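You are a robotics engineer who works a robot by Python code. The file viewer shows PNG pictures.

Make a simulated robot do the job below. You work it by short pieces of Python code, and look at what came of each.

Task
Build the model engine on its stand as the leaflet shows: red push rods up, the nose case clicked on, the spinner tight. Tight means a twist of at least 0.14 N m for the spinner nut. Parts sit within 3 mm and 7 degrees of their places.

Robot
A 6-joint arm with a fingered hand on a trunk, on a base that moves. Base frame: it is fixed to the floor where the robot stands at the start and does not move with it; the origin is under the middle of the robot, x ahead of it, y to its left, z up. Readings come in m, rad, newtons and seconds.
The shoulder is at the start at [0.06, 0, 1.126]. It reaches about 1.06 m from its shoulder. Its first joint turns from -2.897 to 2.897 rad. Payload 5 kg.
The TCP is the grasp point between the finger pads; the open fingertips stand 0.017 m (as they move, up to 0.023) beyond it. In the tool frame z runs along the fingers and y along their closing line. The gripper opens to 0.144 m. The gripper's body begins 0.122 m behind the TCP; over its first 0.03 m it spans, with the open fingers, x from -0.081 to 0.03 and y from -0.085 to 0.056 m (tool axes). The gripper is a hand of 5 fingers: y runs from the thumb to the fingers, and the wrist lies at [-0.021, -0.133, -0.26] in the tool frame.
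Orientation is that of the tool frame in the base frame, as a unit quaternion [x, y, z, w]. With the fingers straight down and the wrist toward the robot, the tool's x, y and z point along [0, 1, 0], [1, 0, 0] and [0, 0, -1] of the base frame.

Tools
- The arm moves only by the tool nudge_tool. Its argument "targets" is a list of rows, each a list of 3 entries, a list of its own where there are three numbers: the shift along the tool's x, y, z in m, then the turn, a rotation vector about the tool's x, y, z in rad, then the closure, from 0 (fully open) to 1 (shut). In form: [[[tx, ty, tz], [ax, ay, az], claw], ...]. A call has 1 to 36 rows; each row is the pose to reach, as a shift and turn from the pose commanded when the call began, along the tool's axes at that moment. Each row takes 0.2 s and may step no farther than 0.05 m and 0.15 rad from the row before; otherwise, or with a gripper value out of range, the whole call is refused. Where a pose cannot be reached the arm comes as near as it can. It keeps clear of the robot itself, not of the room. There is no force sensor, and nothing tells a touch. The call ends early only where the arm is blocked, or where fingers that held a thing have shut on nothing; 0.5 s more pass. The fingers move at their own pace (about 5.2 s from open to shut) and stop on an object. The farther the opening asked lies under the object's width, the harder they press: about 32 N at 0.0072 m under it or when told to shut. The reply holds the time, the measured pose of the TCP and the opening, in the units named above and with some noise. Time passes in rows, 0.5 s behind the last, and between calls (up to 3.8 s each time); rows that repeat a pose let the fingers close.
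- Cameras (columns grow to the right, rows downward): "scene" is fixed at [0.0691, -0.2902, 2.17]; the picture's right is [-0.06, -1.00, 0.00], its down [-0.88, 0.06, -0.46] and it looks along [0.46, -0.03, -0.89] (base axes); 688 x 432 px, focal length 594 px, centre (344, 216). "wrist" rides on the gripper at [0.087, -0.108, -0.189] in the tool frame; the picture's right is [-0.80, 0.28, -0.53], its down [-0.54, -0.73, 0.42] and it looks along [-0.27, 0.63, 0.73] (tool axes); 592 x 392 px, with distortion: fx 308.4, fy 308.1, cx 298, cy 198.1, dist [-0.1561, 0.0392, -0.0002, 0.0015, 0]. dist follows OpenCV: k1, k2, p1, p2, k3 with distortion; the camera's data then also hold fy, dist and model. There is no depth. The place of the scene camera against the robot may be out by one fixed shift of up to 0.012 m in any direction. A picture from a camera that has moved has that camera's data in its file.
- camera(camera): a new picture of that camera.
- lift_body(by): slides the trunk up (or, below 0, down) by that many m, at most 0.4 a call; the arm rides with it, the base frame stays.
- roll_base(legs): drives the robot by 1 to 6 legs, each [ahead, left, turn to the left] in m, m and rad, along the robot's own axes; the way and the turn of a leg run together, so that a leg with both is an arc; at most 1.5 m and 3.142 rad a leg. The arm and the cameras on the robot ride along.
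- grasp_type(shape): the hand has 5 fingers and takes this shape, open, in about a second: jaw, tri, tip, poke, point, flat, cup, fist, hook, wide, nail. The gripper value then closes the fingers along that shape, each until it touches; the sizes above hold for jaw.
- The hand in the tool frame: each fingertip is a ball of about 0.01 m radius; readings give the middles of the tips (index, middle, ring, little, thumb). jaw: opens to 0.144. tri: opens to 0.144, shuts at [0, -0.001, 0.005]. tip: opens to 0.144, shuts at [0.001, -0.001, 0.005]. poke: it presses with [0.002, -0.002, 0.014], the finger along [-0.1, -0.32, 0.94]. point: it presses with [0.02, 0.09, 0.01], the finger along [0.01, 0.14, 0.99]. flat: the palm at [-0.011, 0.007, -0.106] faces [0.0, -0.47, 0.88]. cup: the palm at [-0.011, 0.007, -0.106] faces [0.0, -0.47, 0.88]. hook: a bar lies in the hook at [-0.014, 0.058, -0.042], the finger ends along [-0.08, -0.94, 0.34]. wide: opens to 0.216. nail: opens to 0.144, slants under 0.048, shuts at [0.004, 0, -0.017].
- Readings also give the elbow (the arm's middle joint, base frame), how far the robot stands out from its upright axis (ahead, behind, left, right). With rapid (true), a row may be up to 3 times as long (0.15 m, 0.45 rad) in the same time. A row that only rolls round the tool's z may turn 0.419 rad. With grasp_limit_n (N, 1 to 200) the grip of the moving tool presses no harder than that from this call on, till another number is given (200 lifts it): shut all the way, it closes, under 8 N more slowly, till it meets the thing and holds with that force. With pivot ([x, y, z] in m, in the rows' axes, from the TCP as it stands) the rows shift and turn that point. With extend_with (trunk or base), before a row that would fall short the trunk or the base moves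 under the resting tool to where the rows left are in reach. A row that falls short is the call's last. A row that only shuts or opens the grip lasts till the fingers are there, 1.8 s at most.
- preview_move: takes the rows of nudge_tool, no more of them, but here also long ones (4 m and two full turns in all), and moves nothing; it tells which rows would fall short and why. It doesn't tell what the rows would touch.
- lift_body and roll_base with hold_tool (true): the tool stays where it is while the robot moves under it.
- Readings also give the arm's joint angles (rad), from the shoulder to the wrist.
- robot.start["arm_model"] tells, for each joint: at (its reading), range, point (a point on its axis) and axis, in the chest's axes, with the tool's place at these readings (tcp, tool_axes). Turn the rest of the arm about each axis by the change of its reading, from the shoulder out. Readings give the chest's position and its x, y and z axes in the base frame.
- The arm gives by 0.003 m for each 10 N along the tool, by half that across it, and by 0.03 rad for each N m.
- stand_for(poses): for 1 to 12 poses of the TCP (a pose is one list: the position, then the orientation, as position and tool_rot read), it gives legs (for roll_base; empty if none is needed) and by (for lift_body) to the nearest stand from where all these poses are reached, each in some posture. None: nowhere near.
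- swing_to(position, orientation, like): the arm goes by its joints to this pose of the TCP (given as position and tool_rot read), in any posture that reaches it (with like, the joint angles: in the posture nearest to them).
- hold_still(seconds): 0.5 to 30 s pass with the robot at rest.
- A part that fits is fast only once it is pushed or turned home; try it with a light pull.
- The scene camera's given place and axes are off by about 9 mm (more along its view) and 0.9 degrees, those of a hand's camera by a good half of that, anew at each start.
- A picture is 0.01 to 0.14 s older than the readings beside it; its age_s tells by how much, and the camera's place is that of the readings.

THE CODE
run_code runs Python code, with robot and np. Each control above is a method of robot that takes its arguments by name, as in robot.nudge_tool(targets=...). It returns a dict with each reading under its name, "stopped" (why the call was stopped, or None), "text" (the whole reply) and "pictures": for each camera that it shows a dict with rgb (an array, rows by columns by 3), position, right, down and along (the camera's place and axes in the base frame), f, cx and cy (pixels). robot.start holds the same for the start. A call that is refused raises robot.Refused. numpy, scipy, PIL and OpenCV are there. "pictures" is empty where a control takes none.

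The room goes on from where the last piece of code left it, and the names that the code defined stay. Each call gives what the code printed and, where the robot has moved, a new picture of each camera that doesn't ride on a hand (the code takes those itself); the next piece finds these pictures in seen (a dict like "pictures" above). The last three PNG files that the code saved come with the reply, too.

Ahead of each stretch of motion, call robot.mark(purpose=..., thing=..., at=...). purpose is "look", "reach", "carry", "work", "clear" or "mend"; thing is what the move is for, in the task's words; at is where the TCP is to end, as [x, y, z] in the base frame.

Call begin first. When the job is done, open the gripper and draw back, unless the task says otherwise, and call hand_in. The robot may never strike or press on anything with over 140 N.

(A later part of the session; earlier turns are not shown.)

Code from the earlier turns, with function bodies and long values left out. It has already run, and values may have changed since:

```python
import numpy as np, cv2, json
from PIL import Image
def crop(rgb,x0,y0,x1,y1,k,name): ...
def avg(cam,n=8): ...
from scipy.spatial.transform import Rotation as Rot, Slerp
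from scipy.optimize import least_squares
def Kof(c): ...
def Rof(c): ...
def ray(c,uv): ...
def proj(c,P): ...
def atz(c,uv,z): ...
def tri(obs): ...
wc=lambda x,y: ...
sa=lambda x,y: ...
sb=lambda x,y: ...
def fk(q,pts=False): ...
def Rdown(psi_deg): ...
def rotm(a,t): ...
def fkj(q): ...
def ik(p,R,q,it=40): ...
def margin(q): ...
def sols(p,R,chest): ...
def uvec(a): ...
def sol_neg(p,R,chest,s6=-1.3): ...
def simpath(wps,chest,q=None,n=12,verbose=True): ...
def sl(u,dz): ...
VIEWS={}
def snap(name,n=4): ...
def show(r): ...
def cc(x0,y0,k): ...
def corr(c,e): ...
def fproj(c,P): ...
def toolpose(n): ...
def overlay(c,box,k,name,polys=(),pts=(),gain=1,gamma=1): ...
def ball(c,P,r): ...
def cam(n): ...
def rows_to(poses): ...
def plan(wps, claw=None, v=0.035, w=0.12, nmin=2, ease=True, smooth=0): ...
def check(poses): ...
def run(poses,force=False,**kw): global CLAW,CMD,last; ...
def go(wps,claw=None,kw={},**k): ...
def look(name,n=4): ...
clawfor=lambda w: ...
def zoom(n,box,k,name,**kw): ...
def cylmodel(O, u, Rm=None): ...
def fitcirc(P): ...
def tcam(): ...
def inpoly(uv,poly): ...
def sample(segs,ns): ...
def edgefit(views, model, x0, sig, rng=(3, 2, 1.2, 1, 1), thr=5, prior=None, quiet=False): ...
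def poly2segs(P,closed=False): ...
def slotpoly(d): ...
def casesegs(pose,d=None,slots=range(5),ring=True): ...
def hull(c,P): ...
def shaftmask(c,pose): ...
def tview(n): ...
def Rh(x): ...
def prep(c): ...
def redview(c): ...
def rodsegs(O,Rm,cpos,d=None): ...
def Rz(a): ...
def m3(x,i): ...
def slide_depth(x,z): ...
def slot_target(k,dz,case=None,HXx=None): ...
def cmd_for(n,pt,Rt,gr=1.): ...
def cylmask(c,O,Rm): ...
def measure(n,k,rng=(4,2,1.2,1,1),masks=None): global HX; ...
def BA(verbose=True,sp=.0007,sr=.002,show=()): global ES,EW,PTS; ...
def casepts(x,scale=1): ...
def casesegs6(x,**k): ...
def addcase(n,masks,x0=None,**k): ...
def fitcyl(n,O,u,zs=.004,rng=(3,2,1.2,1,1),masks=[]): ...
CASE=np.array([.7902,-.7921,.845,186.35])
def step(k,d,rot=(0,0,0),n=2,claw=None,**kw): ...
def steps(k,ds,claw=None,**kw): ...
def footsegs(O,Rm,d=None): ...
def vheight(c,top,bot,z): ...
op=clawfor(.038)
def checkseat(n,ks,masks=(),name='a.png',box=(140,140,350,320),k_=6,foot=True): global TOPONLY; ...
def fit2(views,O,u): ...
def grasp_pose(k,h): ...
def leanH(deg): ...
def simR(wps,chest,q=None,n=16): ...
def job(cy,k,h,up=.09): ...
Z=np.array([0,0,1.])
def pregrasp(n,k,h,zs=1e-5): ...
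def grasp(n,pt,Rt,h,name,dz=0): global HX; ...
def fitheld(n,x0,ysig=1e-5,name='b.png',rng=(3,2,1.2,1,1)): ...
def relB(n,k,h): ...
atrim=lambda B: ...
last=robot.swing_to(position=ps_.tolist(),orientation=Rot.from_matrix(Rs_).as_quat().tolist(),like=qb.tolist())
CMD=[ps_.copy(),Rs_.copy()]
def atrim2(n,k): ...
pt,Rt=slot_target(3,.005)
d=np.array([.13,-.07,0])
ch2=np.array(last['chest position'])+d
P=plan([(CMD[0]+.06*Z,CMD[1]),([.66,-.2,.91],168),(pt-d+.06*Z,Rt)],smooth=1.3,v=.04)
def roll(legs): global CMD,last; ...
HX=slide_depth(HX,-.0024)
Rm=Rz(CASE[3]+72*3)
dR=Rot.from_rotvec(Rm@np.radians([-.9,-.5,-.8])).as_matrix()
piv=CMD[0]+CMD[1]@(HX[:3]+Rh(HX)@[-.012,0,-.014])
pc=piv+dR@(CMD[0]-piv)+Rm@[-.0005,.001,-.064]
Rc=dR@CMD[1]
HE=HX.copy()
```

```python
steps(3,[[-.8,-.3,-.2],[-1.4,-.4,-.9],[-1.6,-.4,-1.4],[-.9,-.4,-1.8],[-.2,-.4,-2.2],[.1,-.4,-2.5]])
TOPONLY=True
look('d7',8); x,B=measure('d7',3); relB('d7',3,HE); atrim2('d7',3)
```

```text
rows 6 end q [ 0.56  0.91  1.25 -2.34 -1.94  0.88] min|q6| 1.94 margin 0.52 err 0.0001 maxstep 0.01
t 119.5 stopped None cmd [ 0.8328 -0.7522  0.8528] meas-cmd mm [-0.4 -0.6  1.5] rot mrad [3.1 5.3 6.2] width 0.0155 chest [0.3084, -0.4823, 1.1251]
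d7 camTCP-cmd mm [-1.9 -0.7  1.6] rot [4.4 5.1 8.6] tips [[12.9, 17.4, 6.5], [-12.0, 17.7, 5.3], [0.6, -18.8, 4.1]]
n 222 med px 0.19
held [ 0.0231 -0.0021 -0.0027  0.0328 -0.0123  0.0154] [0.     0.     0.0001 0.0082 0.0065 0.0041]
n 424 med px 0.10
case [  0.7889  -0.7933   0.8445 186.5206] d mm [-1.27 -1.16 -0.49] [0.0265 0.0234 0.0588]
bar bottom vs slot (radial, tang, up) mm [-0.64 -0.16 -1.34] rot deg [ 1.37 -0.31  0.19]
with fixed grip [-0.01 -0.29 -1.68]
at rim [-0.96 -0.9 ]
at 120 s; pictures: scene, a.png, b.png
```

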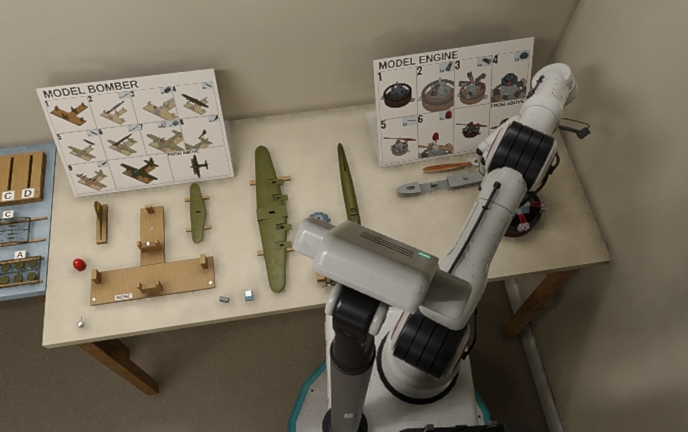

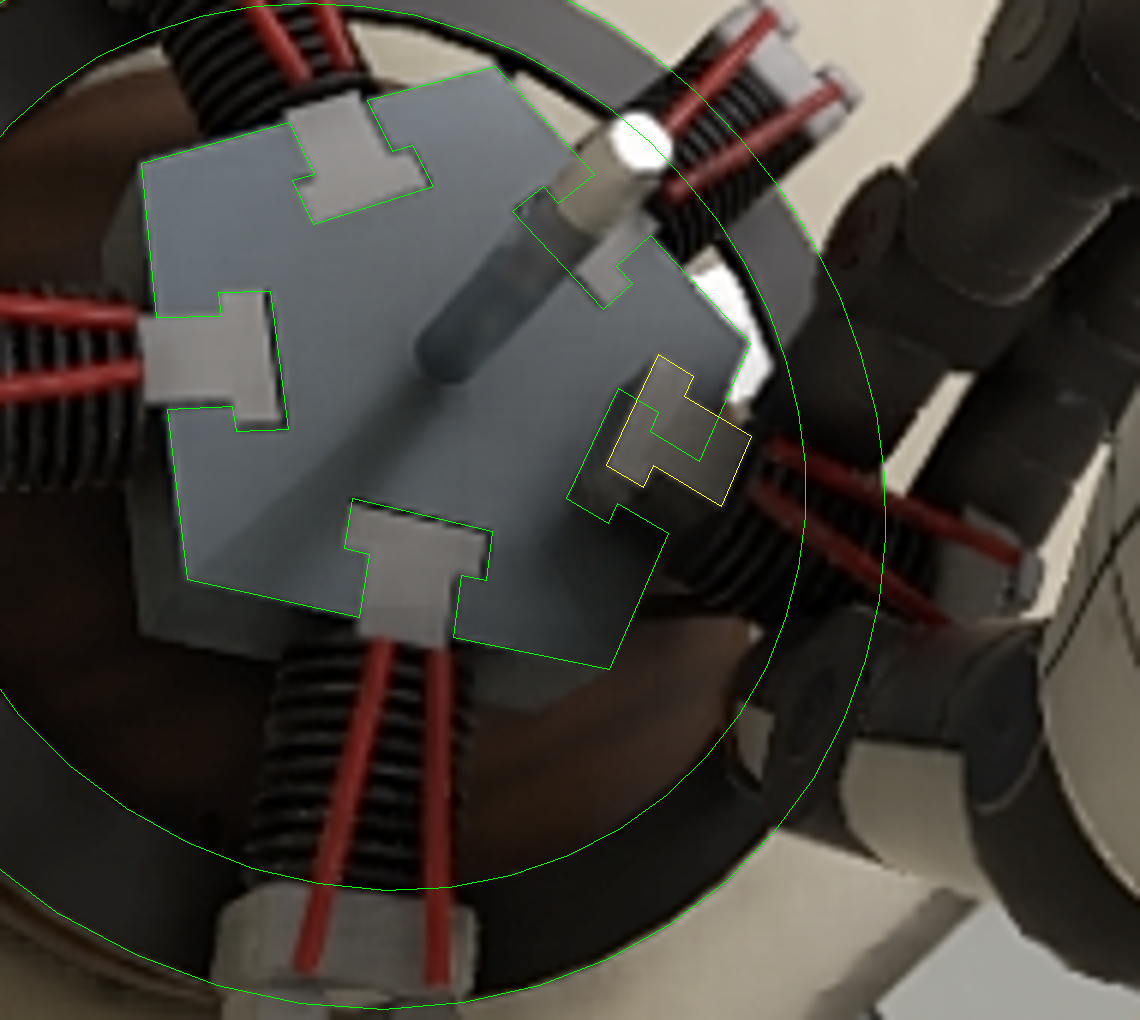

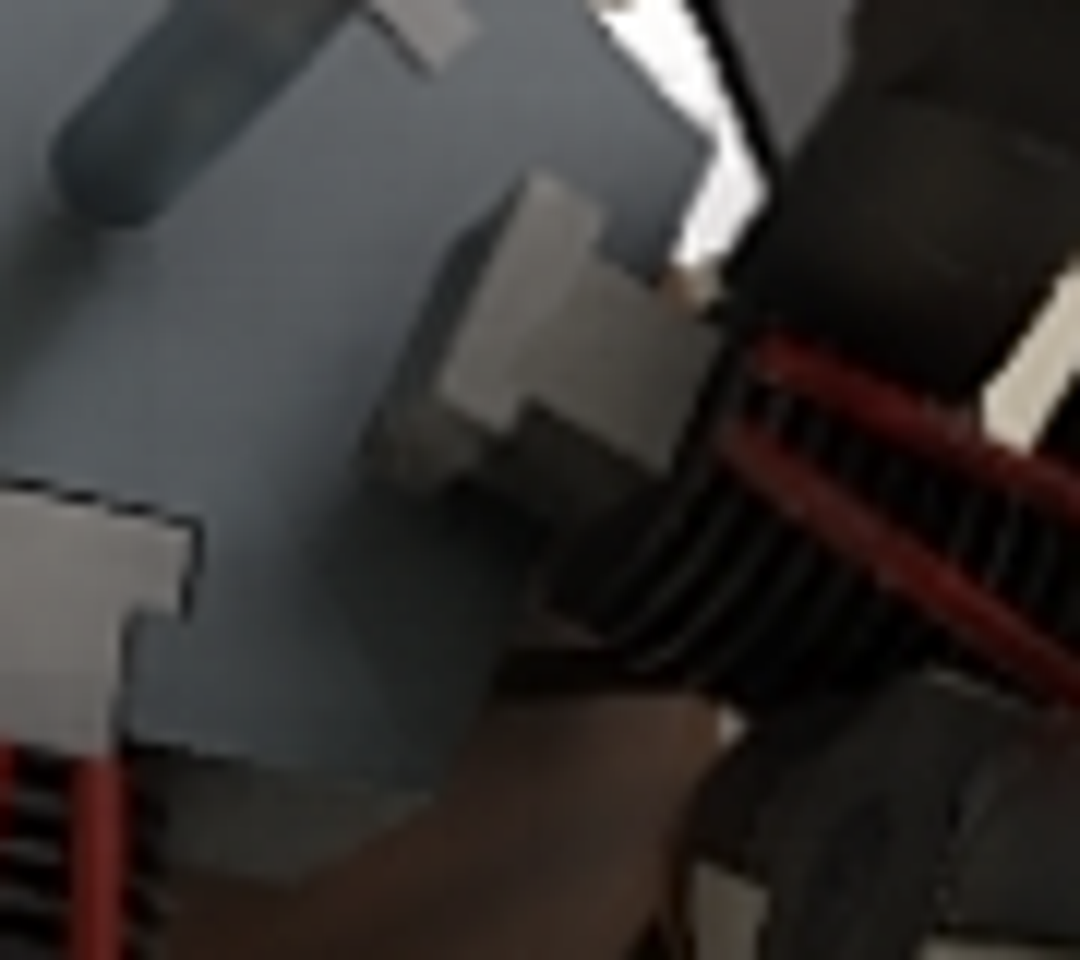

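```python
robot.mark(purpose='carry',thing='fifth cylinder',at=[float(CMD[0][0]),float(CMD[0][1]),float(CMD[0][2]-0.0138)])
steps(3,[[.2,0,-2],[.2,0,-5],[.2,0,-8],[.2,0,-11],[.2,0,-13.8]])
c=look('d8'); measure('d8',3)
```

```text
rows 5 end q [ 0.56  0.93  1.24 -2.36 -1.91  0.86] min|q6| 1.91 margin 0.51 err 0.0001 maxstep 0.02
t 120.8 stopped None cmd [ 0.8329 -0.7521  0.839 ] meas-cmd mm [-2.2 -0.2  2.8] rot mrad [1.2 4.6 8.8] width 0.0155 chest [0.308, -0.4823, 1.1252]
d8 camTCP-cmd mm [-2.9 -0.5  2.1] rot [1.9 6.4 9.8] tips [[12.9, 17.4, 6.5], [-12.0, 17.7, 5.3], [0.6, -18.8, 4.1]]
n 205 med px 0.25
held [ 0.0231 -0.0021 -0.0024 -0.0144 -0.0075  0.0049] [0.0001 0.     0.0001 0.0081 0.0068 0.0044]
n 420 med px 0.10
case [  0.7881  -0.7936   0.8446 186.3677] d mm [-2.13 -1.45 -0.42] [0.0266 0.0209 0.0562]
bar bottom vs slot (radial, tang, up) mm [ -0.23  -0.28 -14.89] rot deg [-1.4   0.13 -0.18]
at 121 s; pictures: scene, a.png, b.png
```

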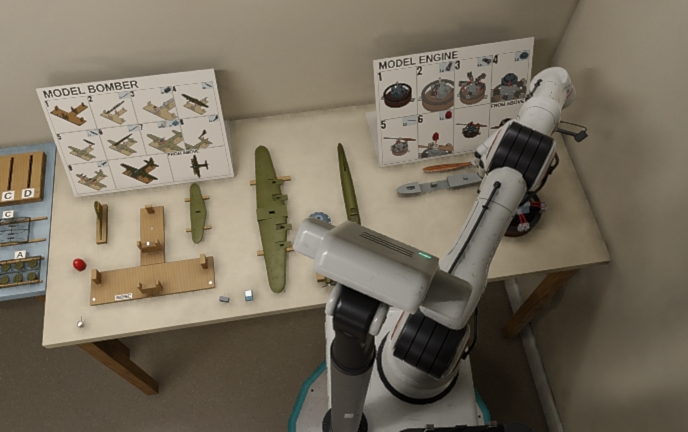

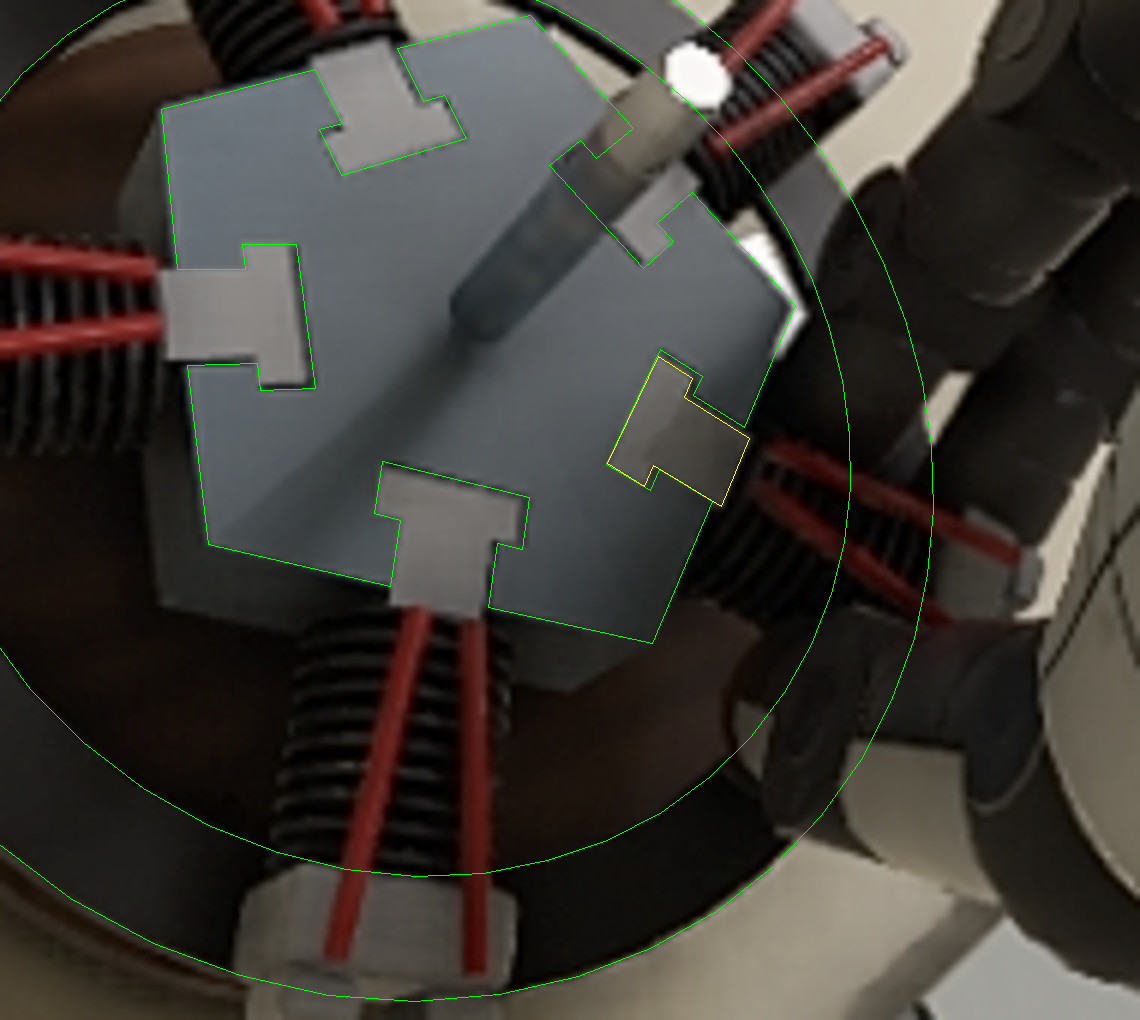

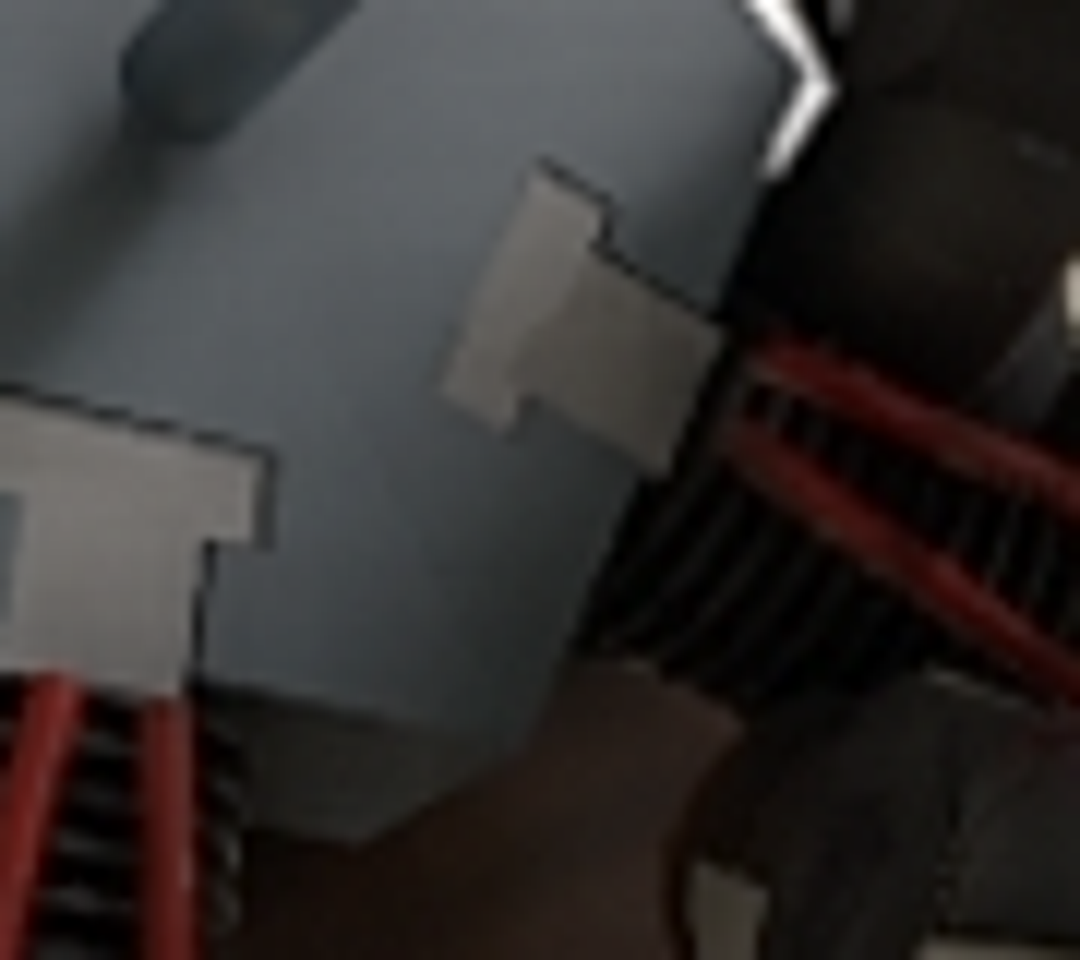

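```python
def whosees(P):
    out=[]
    for n in VIEWS:
        if n.startswith('S'): continue
        c=cam(n); d=np.array(P)-c['position']; z=d@c['along']
        if z<=0 or np.linalg.norm(d)/z>1.7: continue
        uv=fproj(c,np.array(P))[0]
        if 10<uv[0]<582 and 10<uv[1]<382: out.append((n,np.round(uv).astype(int).tolist(),round(float(np.linalg.norm(d)),2)))
    return out
print('nose',whosees([.783,-.286,.8])); print('prop',whosees([.95,-.7246,.795])); print('leaf',whosees([1.05,-.655,.91])); print('spin',whosees([.69,.32,.79]))
```

```text
nose [('w0', [285, 31], 1.08), ('v1', [335, 155], 0.64), ('v2', [88, 78], 0.53), ('e1', [380, 318], 0.3), ('e2', [398, 315], 0.29), ('a0', [131, 71], 0.35), ('d3', [441, 251], 0.62), ('d4', [427, 185], 0.68), ('d5', [453, 166], 0.65), ('d6', [455, 166], 0.65), ('d7', [455, 166], 0.65), ('d8', [462, 163], 0.65)]
prop [('w0', [389, 92], 1.28), ('v1', [460, 206], 0.98), ('v2', [342, 166], 0.64), ('c1', [381, 132], 0.5), ('c2', [398, 112], 0.48), ('c2b', [398, 113], 0.48), ('c3', [401, 110], 0.48), ('c4', [401, 110], 0.48), ('s1', [70, 139], 0.39), ('b1', [452, 210], 0.47), ('b2', [456, 207], 0.46), ('b3', [189, 94], 0.37), ('b4', [189, 91], 0.37), ('b5', [193, 90], 0.37), ('b6', [191, 88], 0.37), ('b7', [195, 80], 0.36), ('e1', [395, 71], 0.64), ('e2', [402, 62], 0.63), ('a0', [388, 317], 0.51), ('a1', [437, 259], 0.48), ('a2', [442, 256], 0.48), ('a3', [317, 192], 0.38), ('a4', [320, 192], 0.38), ('a5', [320, 191], 0.38), ('a6', [321, 192], 0.38), ('a7', [322, 191], 0.38), ('a8', [322, 189], 0.38), ('a9', [331, 186], 0.37), ('d4', [299, 380], 0.37), ('d5', [335, 381], 0.32), ('d6', [336, 381], 0.31), ('d7', [339, 381], 0.31)]
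leaf [('w0', [399, 49], 1.32), ('v1', [478, 149], 0.97), ('v2', [361, 84], 0.64), ('c1', [406, 22], 0.52), ('b1', [500, 98], 0.5), ('b2', [504, 94], 0.5), ('a0', [455, 230], 0.51), ('a1', [497, 156], 0.49), ('a2', [501, 151], 0.49), ('a3', [425, 128], 0.44), ('a4', [429, 129], 0.44), ('a5', [428, 128], 0.44), ('a6', [429, 129], 0.44), ('a7', [431, 128], 0.44), ('a8', [431, 127], 0.44), ('a9', [441, 122], 0.43)]
spin [('d3', [501, 174], 1.19), ('d4', [489, 140], 1.26), ('d5', [506, 126], 1.24), ('d6', [507, 126], 1.24), ('d7', [506, 126], 1.24), ('d8', [511, 124], 1.24)]
at 121 s; pictures: none, as the robot has not moved
```

```python
def rectify(n,A,B,C,D,W,H):
    c=cam(n); u,v=np.meshgrid(np.linspace(0,1,W),np.linspace(0,1,H)); A,B,C,D=map(np.array,(A,B,C,D))
    P=((1-v)[...,None]*((1-u)[...,None]*A+u[...,None]*B)+v[...,None]*((1-u)[...,None]*D+u[...,None]*C)).reshape(-1,3)
    uv=fproj(c,P).reshape(H,W,2).astype(np.float32); return cv2.remap(c['rgb'],uv[...,0],uv[...,1],cv2.INTER_CUBIC)
import cv2
Image.fromarray(rectify('a3',[1.092,-.436,1.047],[1.155,-.851,1.047],[1.009,-.875,.78],[.948,-.459,.78],1400,1020)).save('a.png')
zoom('e1',(325,268,435,368),10,'b.png',gamma=.8)
zoom('a0',(81,26,181,116),10,'c.png',gamma=.8)
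```

```text
at 121 s; pictures: a.png, b.png, c.png
```

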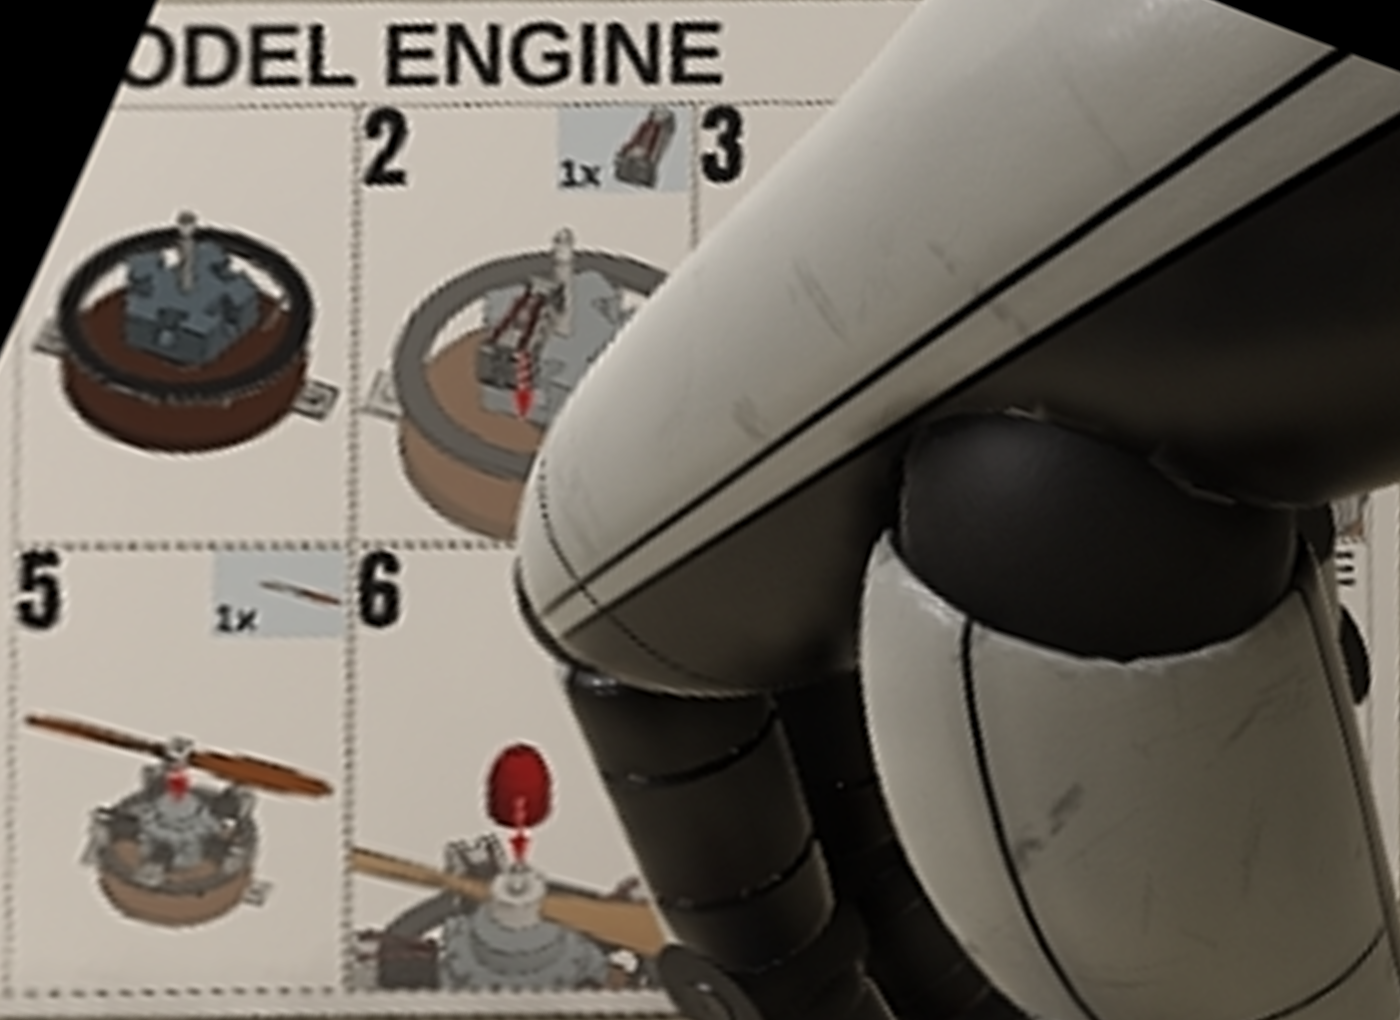

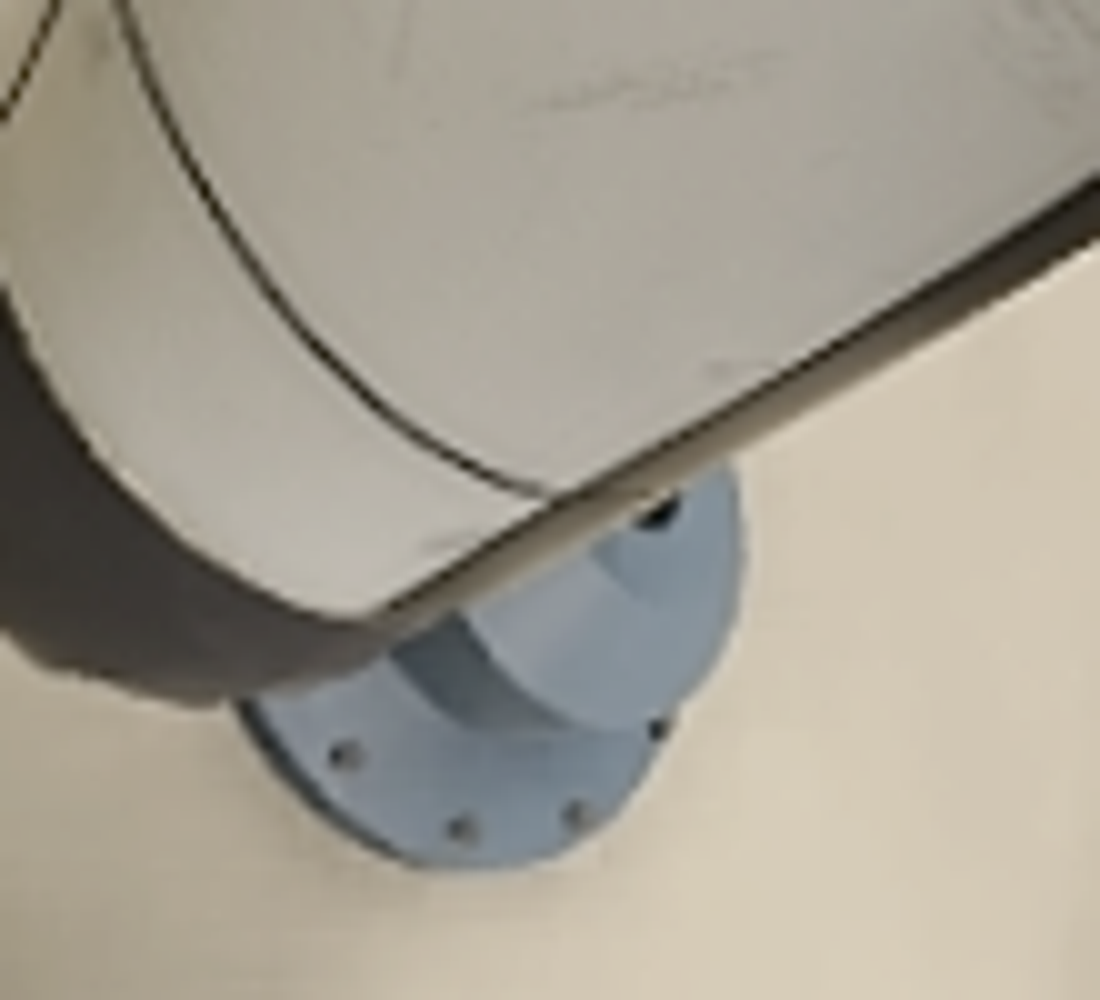

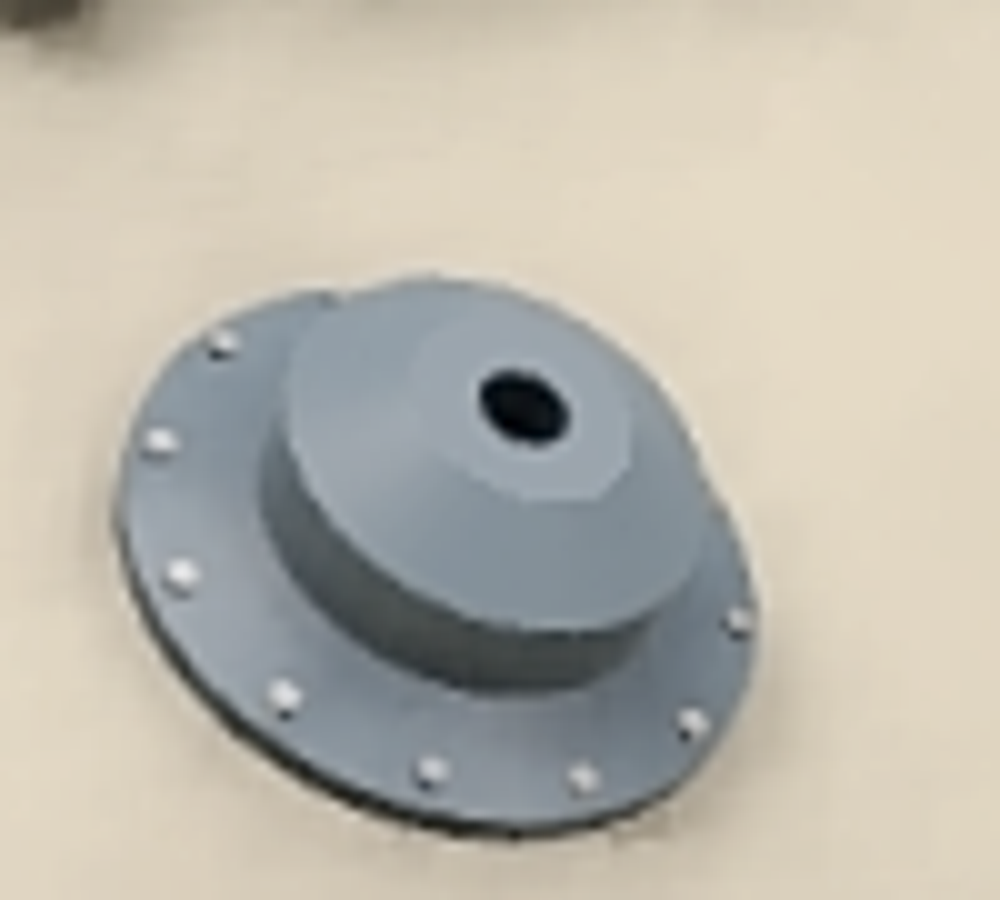

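```python
LF=([1.092,-.436,1.047],[1.155,-.851,1.047],[1.009,-.875,.78],[.948,-.459,.78])
Image.fromarray(rectify('v2',*LF,1400,1020)).save('a.png')
Image.fromarray(rectify('a0',*LF,1400,1020)).save('b.png')
Image.fromarray(rectify('S',*LF,1400,1020)).save('c.png')
```

```text
at 121 s; pictures: a.png, b.png, c.png
```

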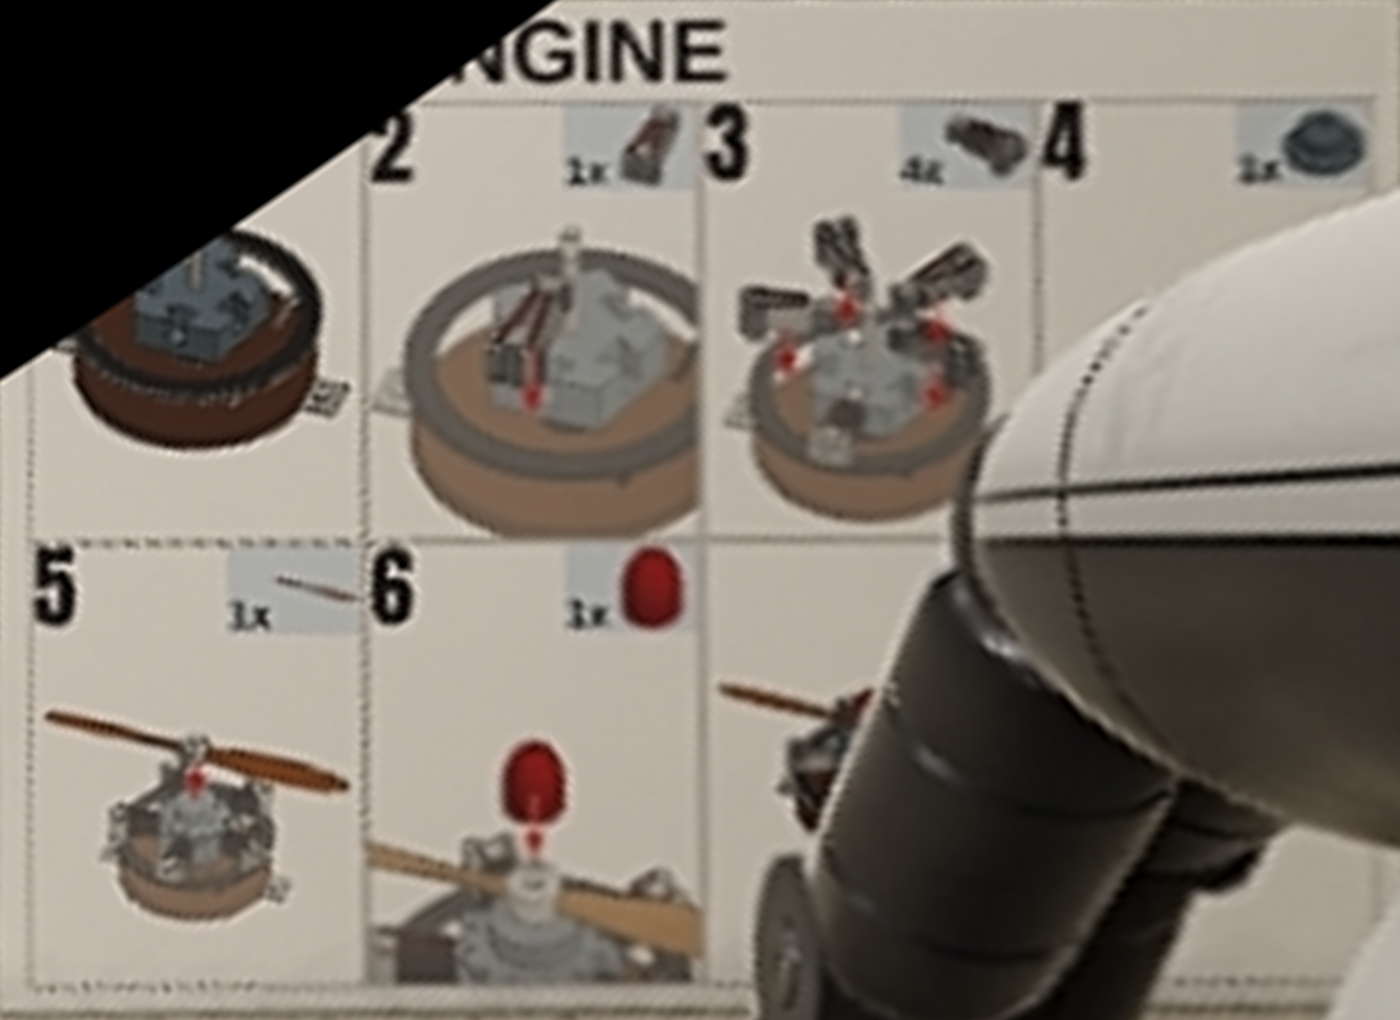

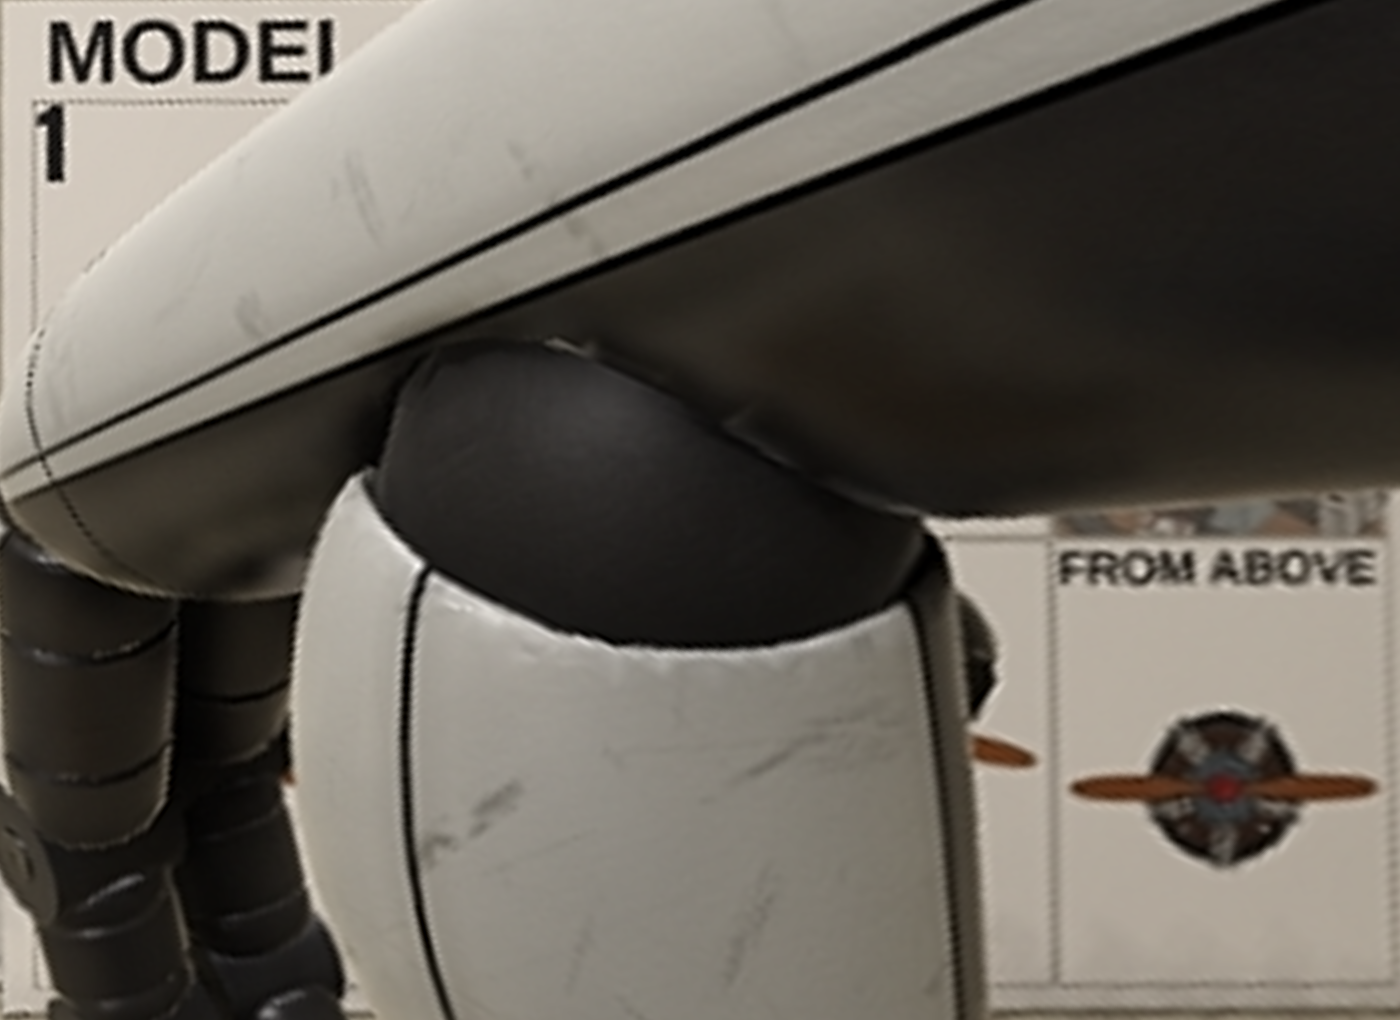

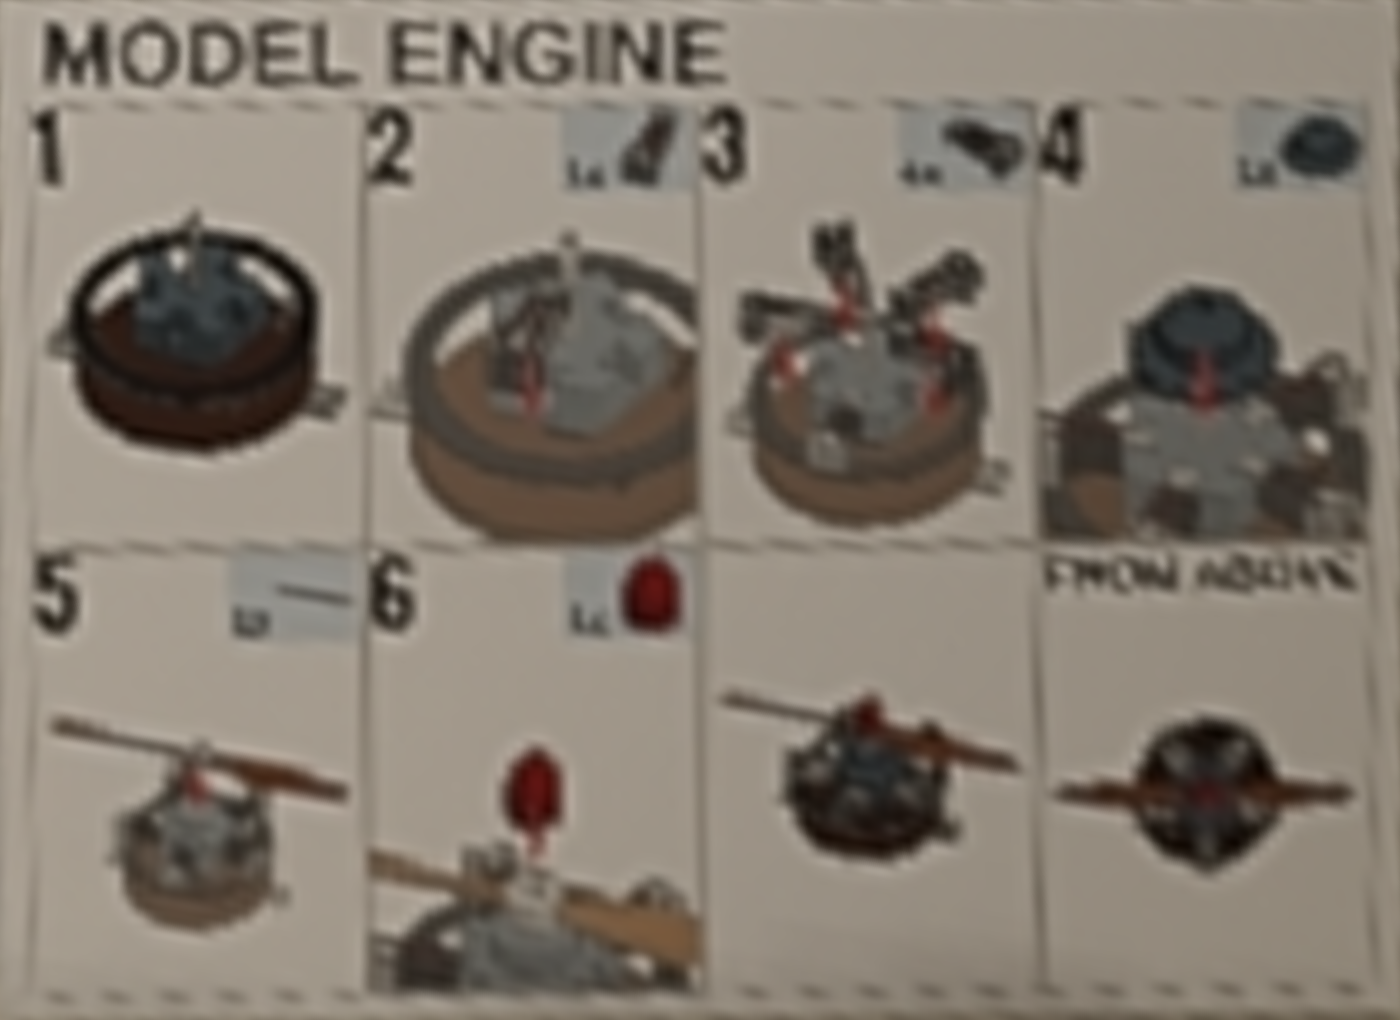

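```python
f0=cc(81,26,10); f1=cc(325,268,10)
P,e=tri([(cam('a0'),f0(524,406)),(cam('e1'),f1(640,497))]); print(P,e)
obs={'a0':dict(hole=[f0(*p) for p in [(480,395),(510,370),(555,390),(568,420),(535,443),(495,425)]],
 top=[f0(*p) for p in [(412,370),(440,440),(500,490),(560,500),(615,480),(632,430)]],
 dt=[f0(*p) for p in [(287,400),(310,490),(380,570),(470,617),(560,631),(650,610),(700,550),(690,450),(620,360),(520,293),(430,277),(330,310)]],
 db=[f0(*p) for p in [(262,490),(290,570),(370,650),(470,692),(560,695),(630,665)]],
 ft=[f0(*p) for p in [(122,490),(150,400),(220,320),(300,292),(150,610),(230,720),(350,795),(500,830),(620,815),(720,745),(760,640),(735,540)]],
 fb=[f0(*p) for p in [(115,540),(150,645),(230,745),(350,815),(480,838)]]),
 'e1':dict(dt=[f1(*p) for p in [(468,620),(520,690),(600,728),(690,700),(742,580),(735,480)]],db=[f1(*p) for p in [(392,655),(450,718),(530,738)]],ft=[f1(*p) for p in [(255,705),(320,795),(420,860),(500,865),(600,825),(660,760)]],fb=[f1(*p) for p in [(235,705),(290,790),(380,855)]],top=[f1(*p) for p in [(598,555),(630,585)]])}
def ringres(c,uvs,C,z,r): 
    return [(np.linalg.norm(atz(c,u,z)[:2]-C)-r)*1e3 for u in uvs]
def res(x):
    cx,cy,rf,hf,rd,hb,ht,rt,H,rh,dx,dy=x; out=[]
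    for n,o in obs.items():
        c=cam(n); C=np.array([cx,cy])+(np.array([dx,dy]) if n=='e1' else 0)
        for k,(z,r) in dict(hole=(H,rh),top=(H,rt),dt=(ht,rd),db=(hb,rd),ft=(hf,rf),fb=(0,rf)).items():
            if k in o: out+=ringres(c,o[k],C,.78+z,r)
    return np.r_[out,dx*100,dy*100]
so=least_squares(res,[.783,-.286,.031,.003,.02,.008,.02,.01,.028,.0045,0,0]); print(np.round(so.x*1e3,1),np.std(so.fun))
NX=so.x
```

```text
[ 0.7813 -0.2864  0.8088] [0.0001, 0.0001]
[ 781.6 -286.5   32.7    3.2   20.9    9.2   20.7   10.8   28.5    4.3   -1.2   -2.6] 0.3395426143243709
at 121 s; pictures: none, as the robot has not moved
```

```python
FILLED=[0,1,2,3,4]
NOSE=np.array([.7816,-.2865])
p0=CMD[0].copy(); R0=CMD[1].copy()
robot.mark(purpose='clear',thing='fifth cylinder',at=[float(p0[0]),float(p0[1]),0.90])
run([(p0,R0,op)])
P=plan([(np.r_[p0[:2],.915],R0),([NOSE[0]+.005,NOSE[1]-.04,.905],95),([NOSE[0],NOSE[1]+.001,.85],92)],claw=clawfor(.062),v=.042,smooth=.8)
P=[(p,R,op if p[2]<.885 and i<6 else c_) for i,(p,R,c_) in enumerate(P)]
for p,R,c_ in P: print(np.round(p,3),round(c_,2))
check(P)
```

```text
rows 1 end q [ 0.56  0.93  1.24 -2.36 -1.91  0.86] min|q6| 1.91 margin 0.51 err 0.0001 maxstep 0.02
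t 122.3 stopped None cmd [ 0.8329 -0.7521  0.839 ] meas-cmd mm [-1.8 -0.1  1.9] rot mrad [1.2 4.6 8.8] width 0.0444 chest [0.3082, -0.4825, 1.1251]
[ 0.833 -0.752  0.852] 0.74
[ 0.833 -0.752  0.881] 0.74
[ 0.832 -0.739  0.908] 0.57
[ 0.828 -0.705  0.914] 0.57
[ 0.823 -0.664  0.913] 0.57
[ 0.819 -0.624  0.912] 0.57
[ 0.815 -0.583  0.911] 0.57
[ 0.81  -0.543  0.91 ] 0.57
[ 0.806 -0.502  0.909] 0.57
[ 0.801 -0.462  0.908] 0.57
[ 0.797 -0.421  0.907] 0.57
[ 0.793 -0.381  0.906] 0.57
[ 0.788 -0.342  0.902] 0.57
[ 0.785 -0.311  0.883] 0.57
[ 0.783 -0.294  0.861] 0.57
[ 0.782 -0.285  0.85 ] 0.57
rows 16 end q [-0.15  0.43  2.12 -1.9  -0.92  1.13] min|q6| 0.92 margin 0.44 err 0.0001 maxstep 0.11
at 122 s; pictures: scene
```

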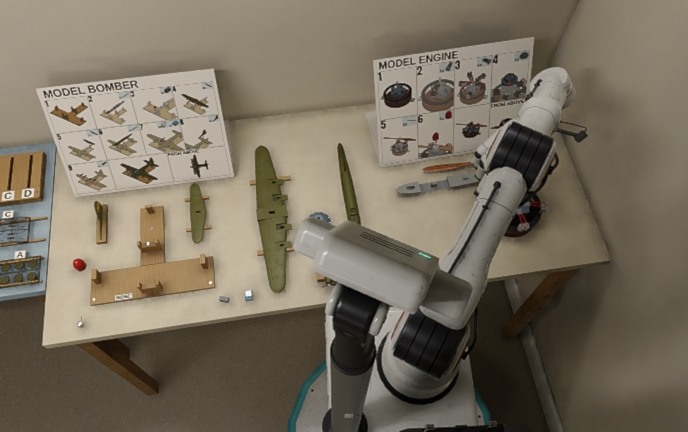

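```python
robot.mark(purpose='reach',thing='nose case',at=[float(NOSE[0]),float(NOSE[1]),0.803])
run(P); c=look('n1')
def circ(C,r,R=np.eye(3),a0=0,a1=360,n=48):
    a=np.radians(np.linspace(a0,a1,n+1)); return np.array(C)+np.c_[r*np.cos(a),r*np.sin(a),0*a]@R.T
NS=dict(rf=NX[2],hf=NX[3],rd=NX[4],hb=NX[5],ht=NX[6],rt=NX[7],H=NX[8],rh=NX[9])
def nosepolys(O,R=np.eye(3),s=None):
    s=s or NS
    return [circ(O+R[:,2]*z,r,R) for z,r in [(s['H'],s['rh']),(s['H'],s['rt']),(s['ht'],s['rd']),(s['hb'],s['rd']),(s['hf'],s['rf']),(0,s['rf'])]]
overlay(c,(0,0,592,392),2,'a.png')
uv=fproj(c,np.r_[NOSE,.795])[0].astype(int); print(uv)
overlay(c,(uv[0]-60,uv[1]-50,uv[0]+60,uv[1]+50),9,'b.png',polys=[(s,'lime') for s in nosepolys(np.r_[NOSE,.78])],gamma=.8)
```

```text
rows 16 end q [-0.15  0.43  2.12 -1.9  -0.92  1.13] min|q6| 0.92 margin 0.44 err 0.0001 maxstep 0.11
t 122.9 stopped stopped in row 1: the held thing left the tool; the commanded pose is now the measured one cmd [ 0.7816 -0.2855  0.85  ] meas-cmd mm [  48.5 -464.9   -0.1] rot mrad [-14.3   1.8 695.3] width 0.0371 chest [0.3081, -0.4823, 1.1251]
time_s: 122.9
position: [0.8301, -0.7504, 0.8499]
tool_rot: [-0.357, 0.934, -0.007, -0.001]
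gripper_width: 0.0371
shape: tri
fingertips: [[0.0122, 0.0283, 0.0062], [-0.0128, 0.0286, 0.0051], [-0.0362, -0.0101, -0.0799], [-0.0521, -0.0123, -0.0885], [0.0009, -0.0306, 0.0036]]
joint angles: [0.552, 0.918, 0.0, 1.246, -2.347, -1.939, 0.873]
elbow: [0.6245, -0.6398, 1.3077]
joints allow a turn about the tool's z of: [2.618, -0.873]
trunk travel left (down, up): [-0.535, 0.055]
robot x, y, heading: [0.3078, -0.4823, -0.002]
stands out: [0.691, 0.319, 0.319, 0.435]
chest position: [0.3081, -0.4823, 1.1251]
chest axes: [[1.0, -0.0015, -0.0011], [0.0015, 1.0, 0.0005], [0.0011, -0.0005, 1.0]]
stopped in row 1: the held thing left the tool; the commanded pose is now the measured one
n1 camTCP-cmd mm [  49.3 -464.7   -0.6] rot [-15.4   3.  696.7] tips [[12.2, 28.3, 6.2], [-12.8, 28.6, 5.1], [0.9, -30.6, 3.6]]
[455 165]
at 123 s; pictures: scene, a.png, b.png
```

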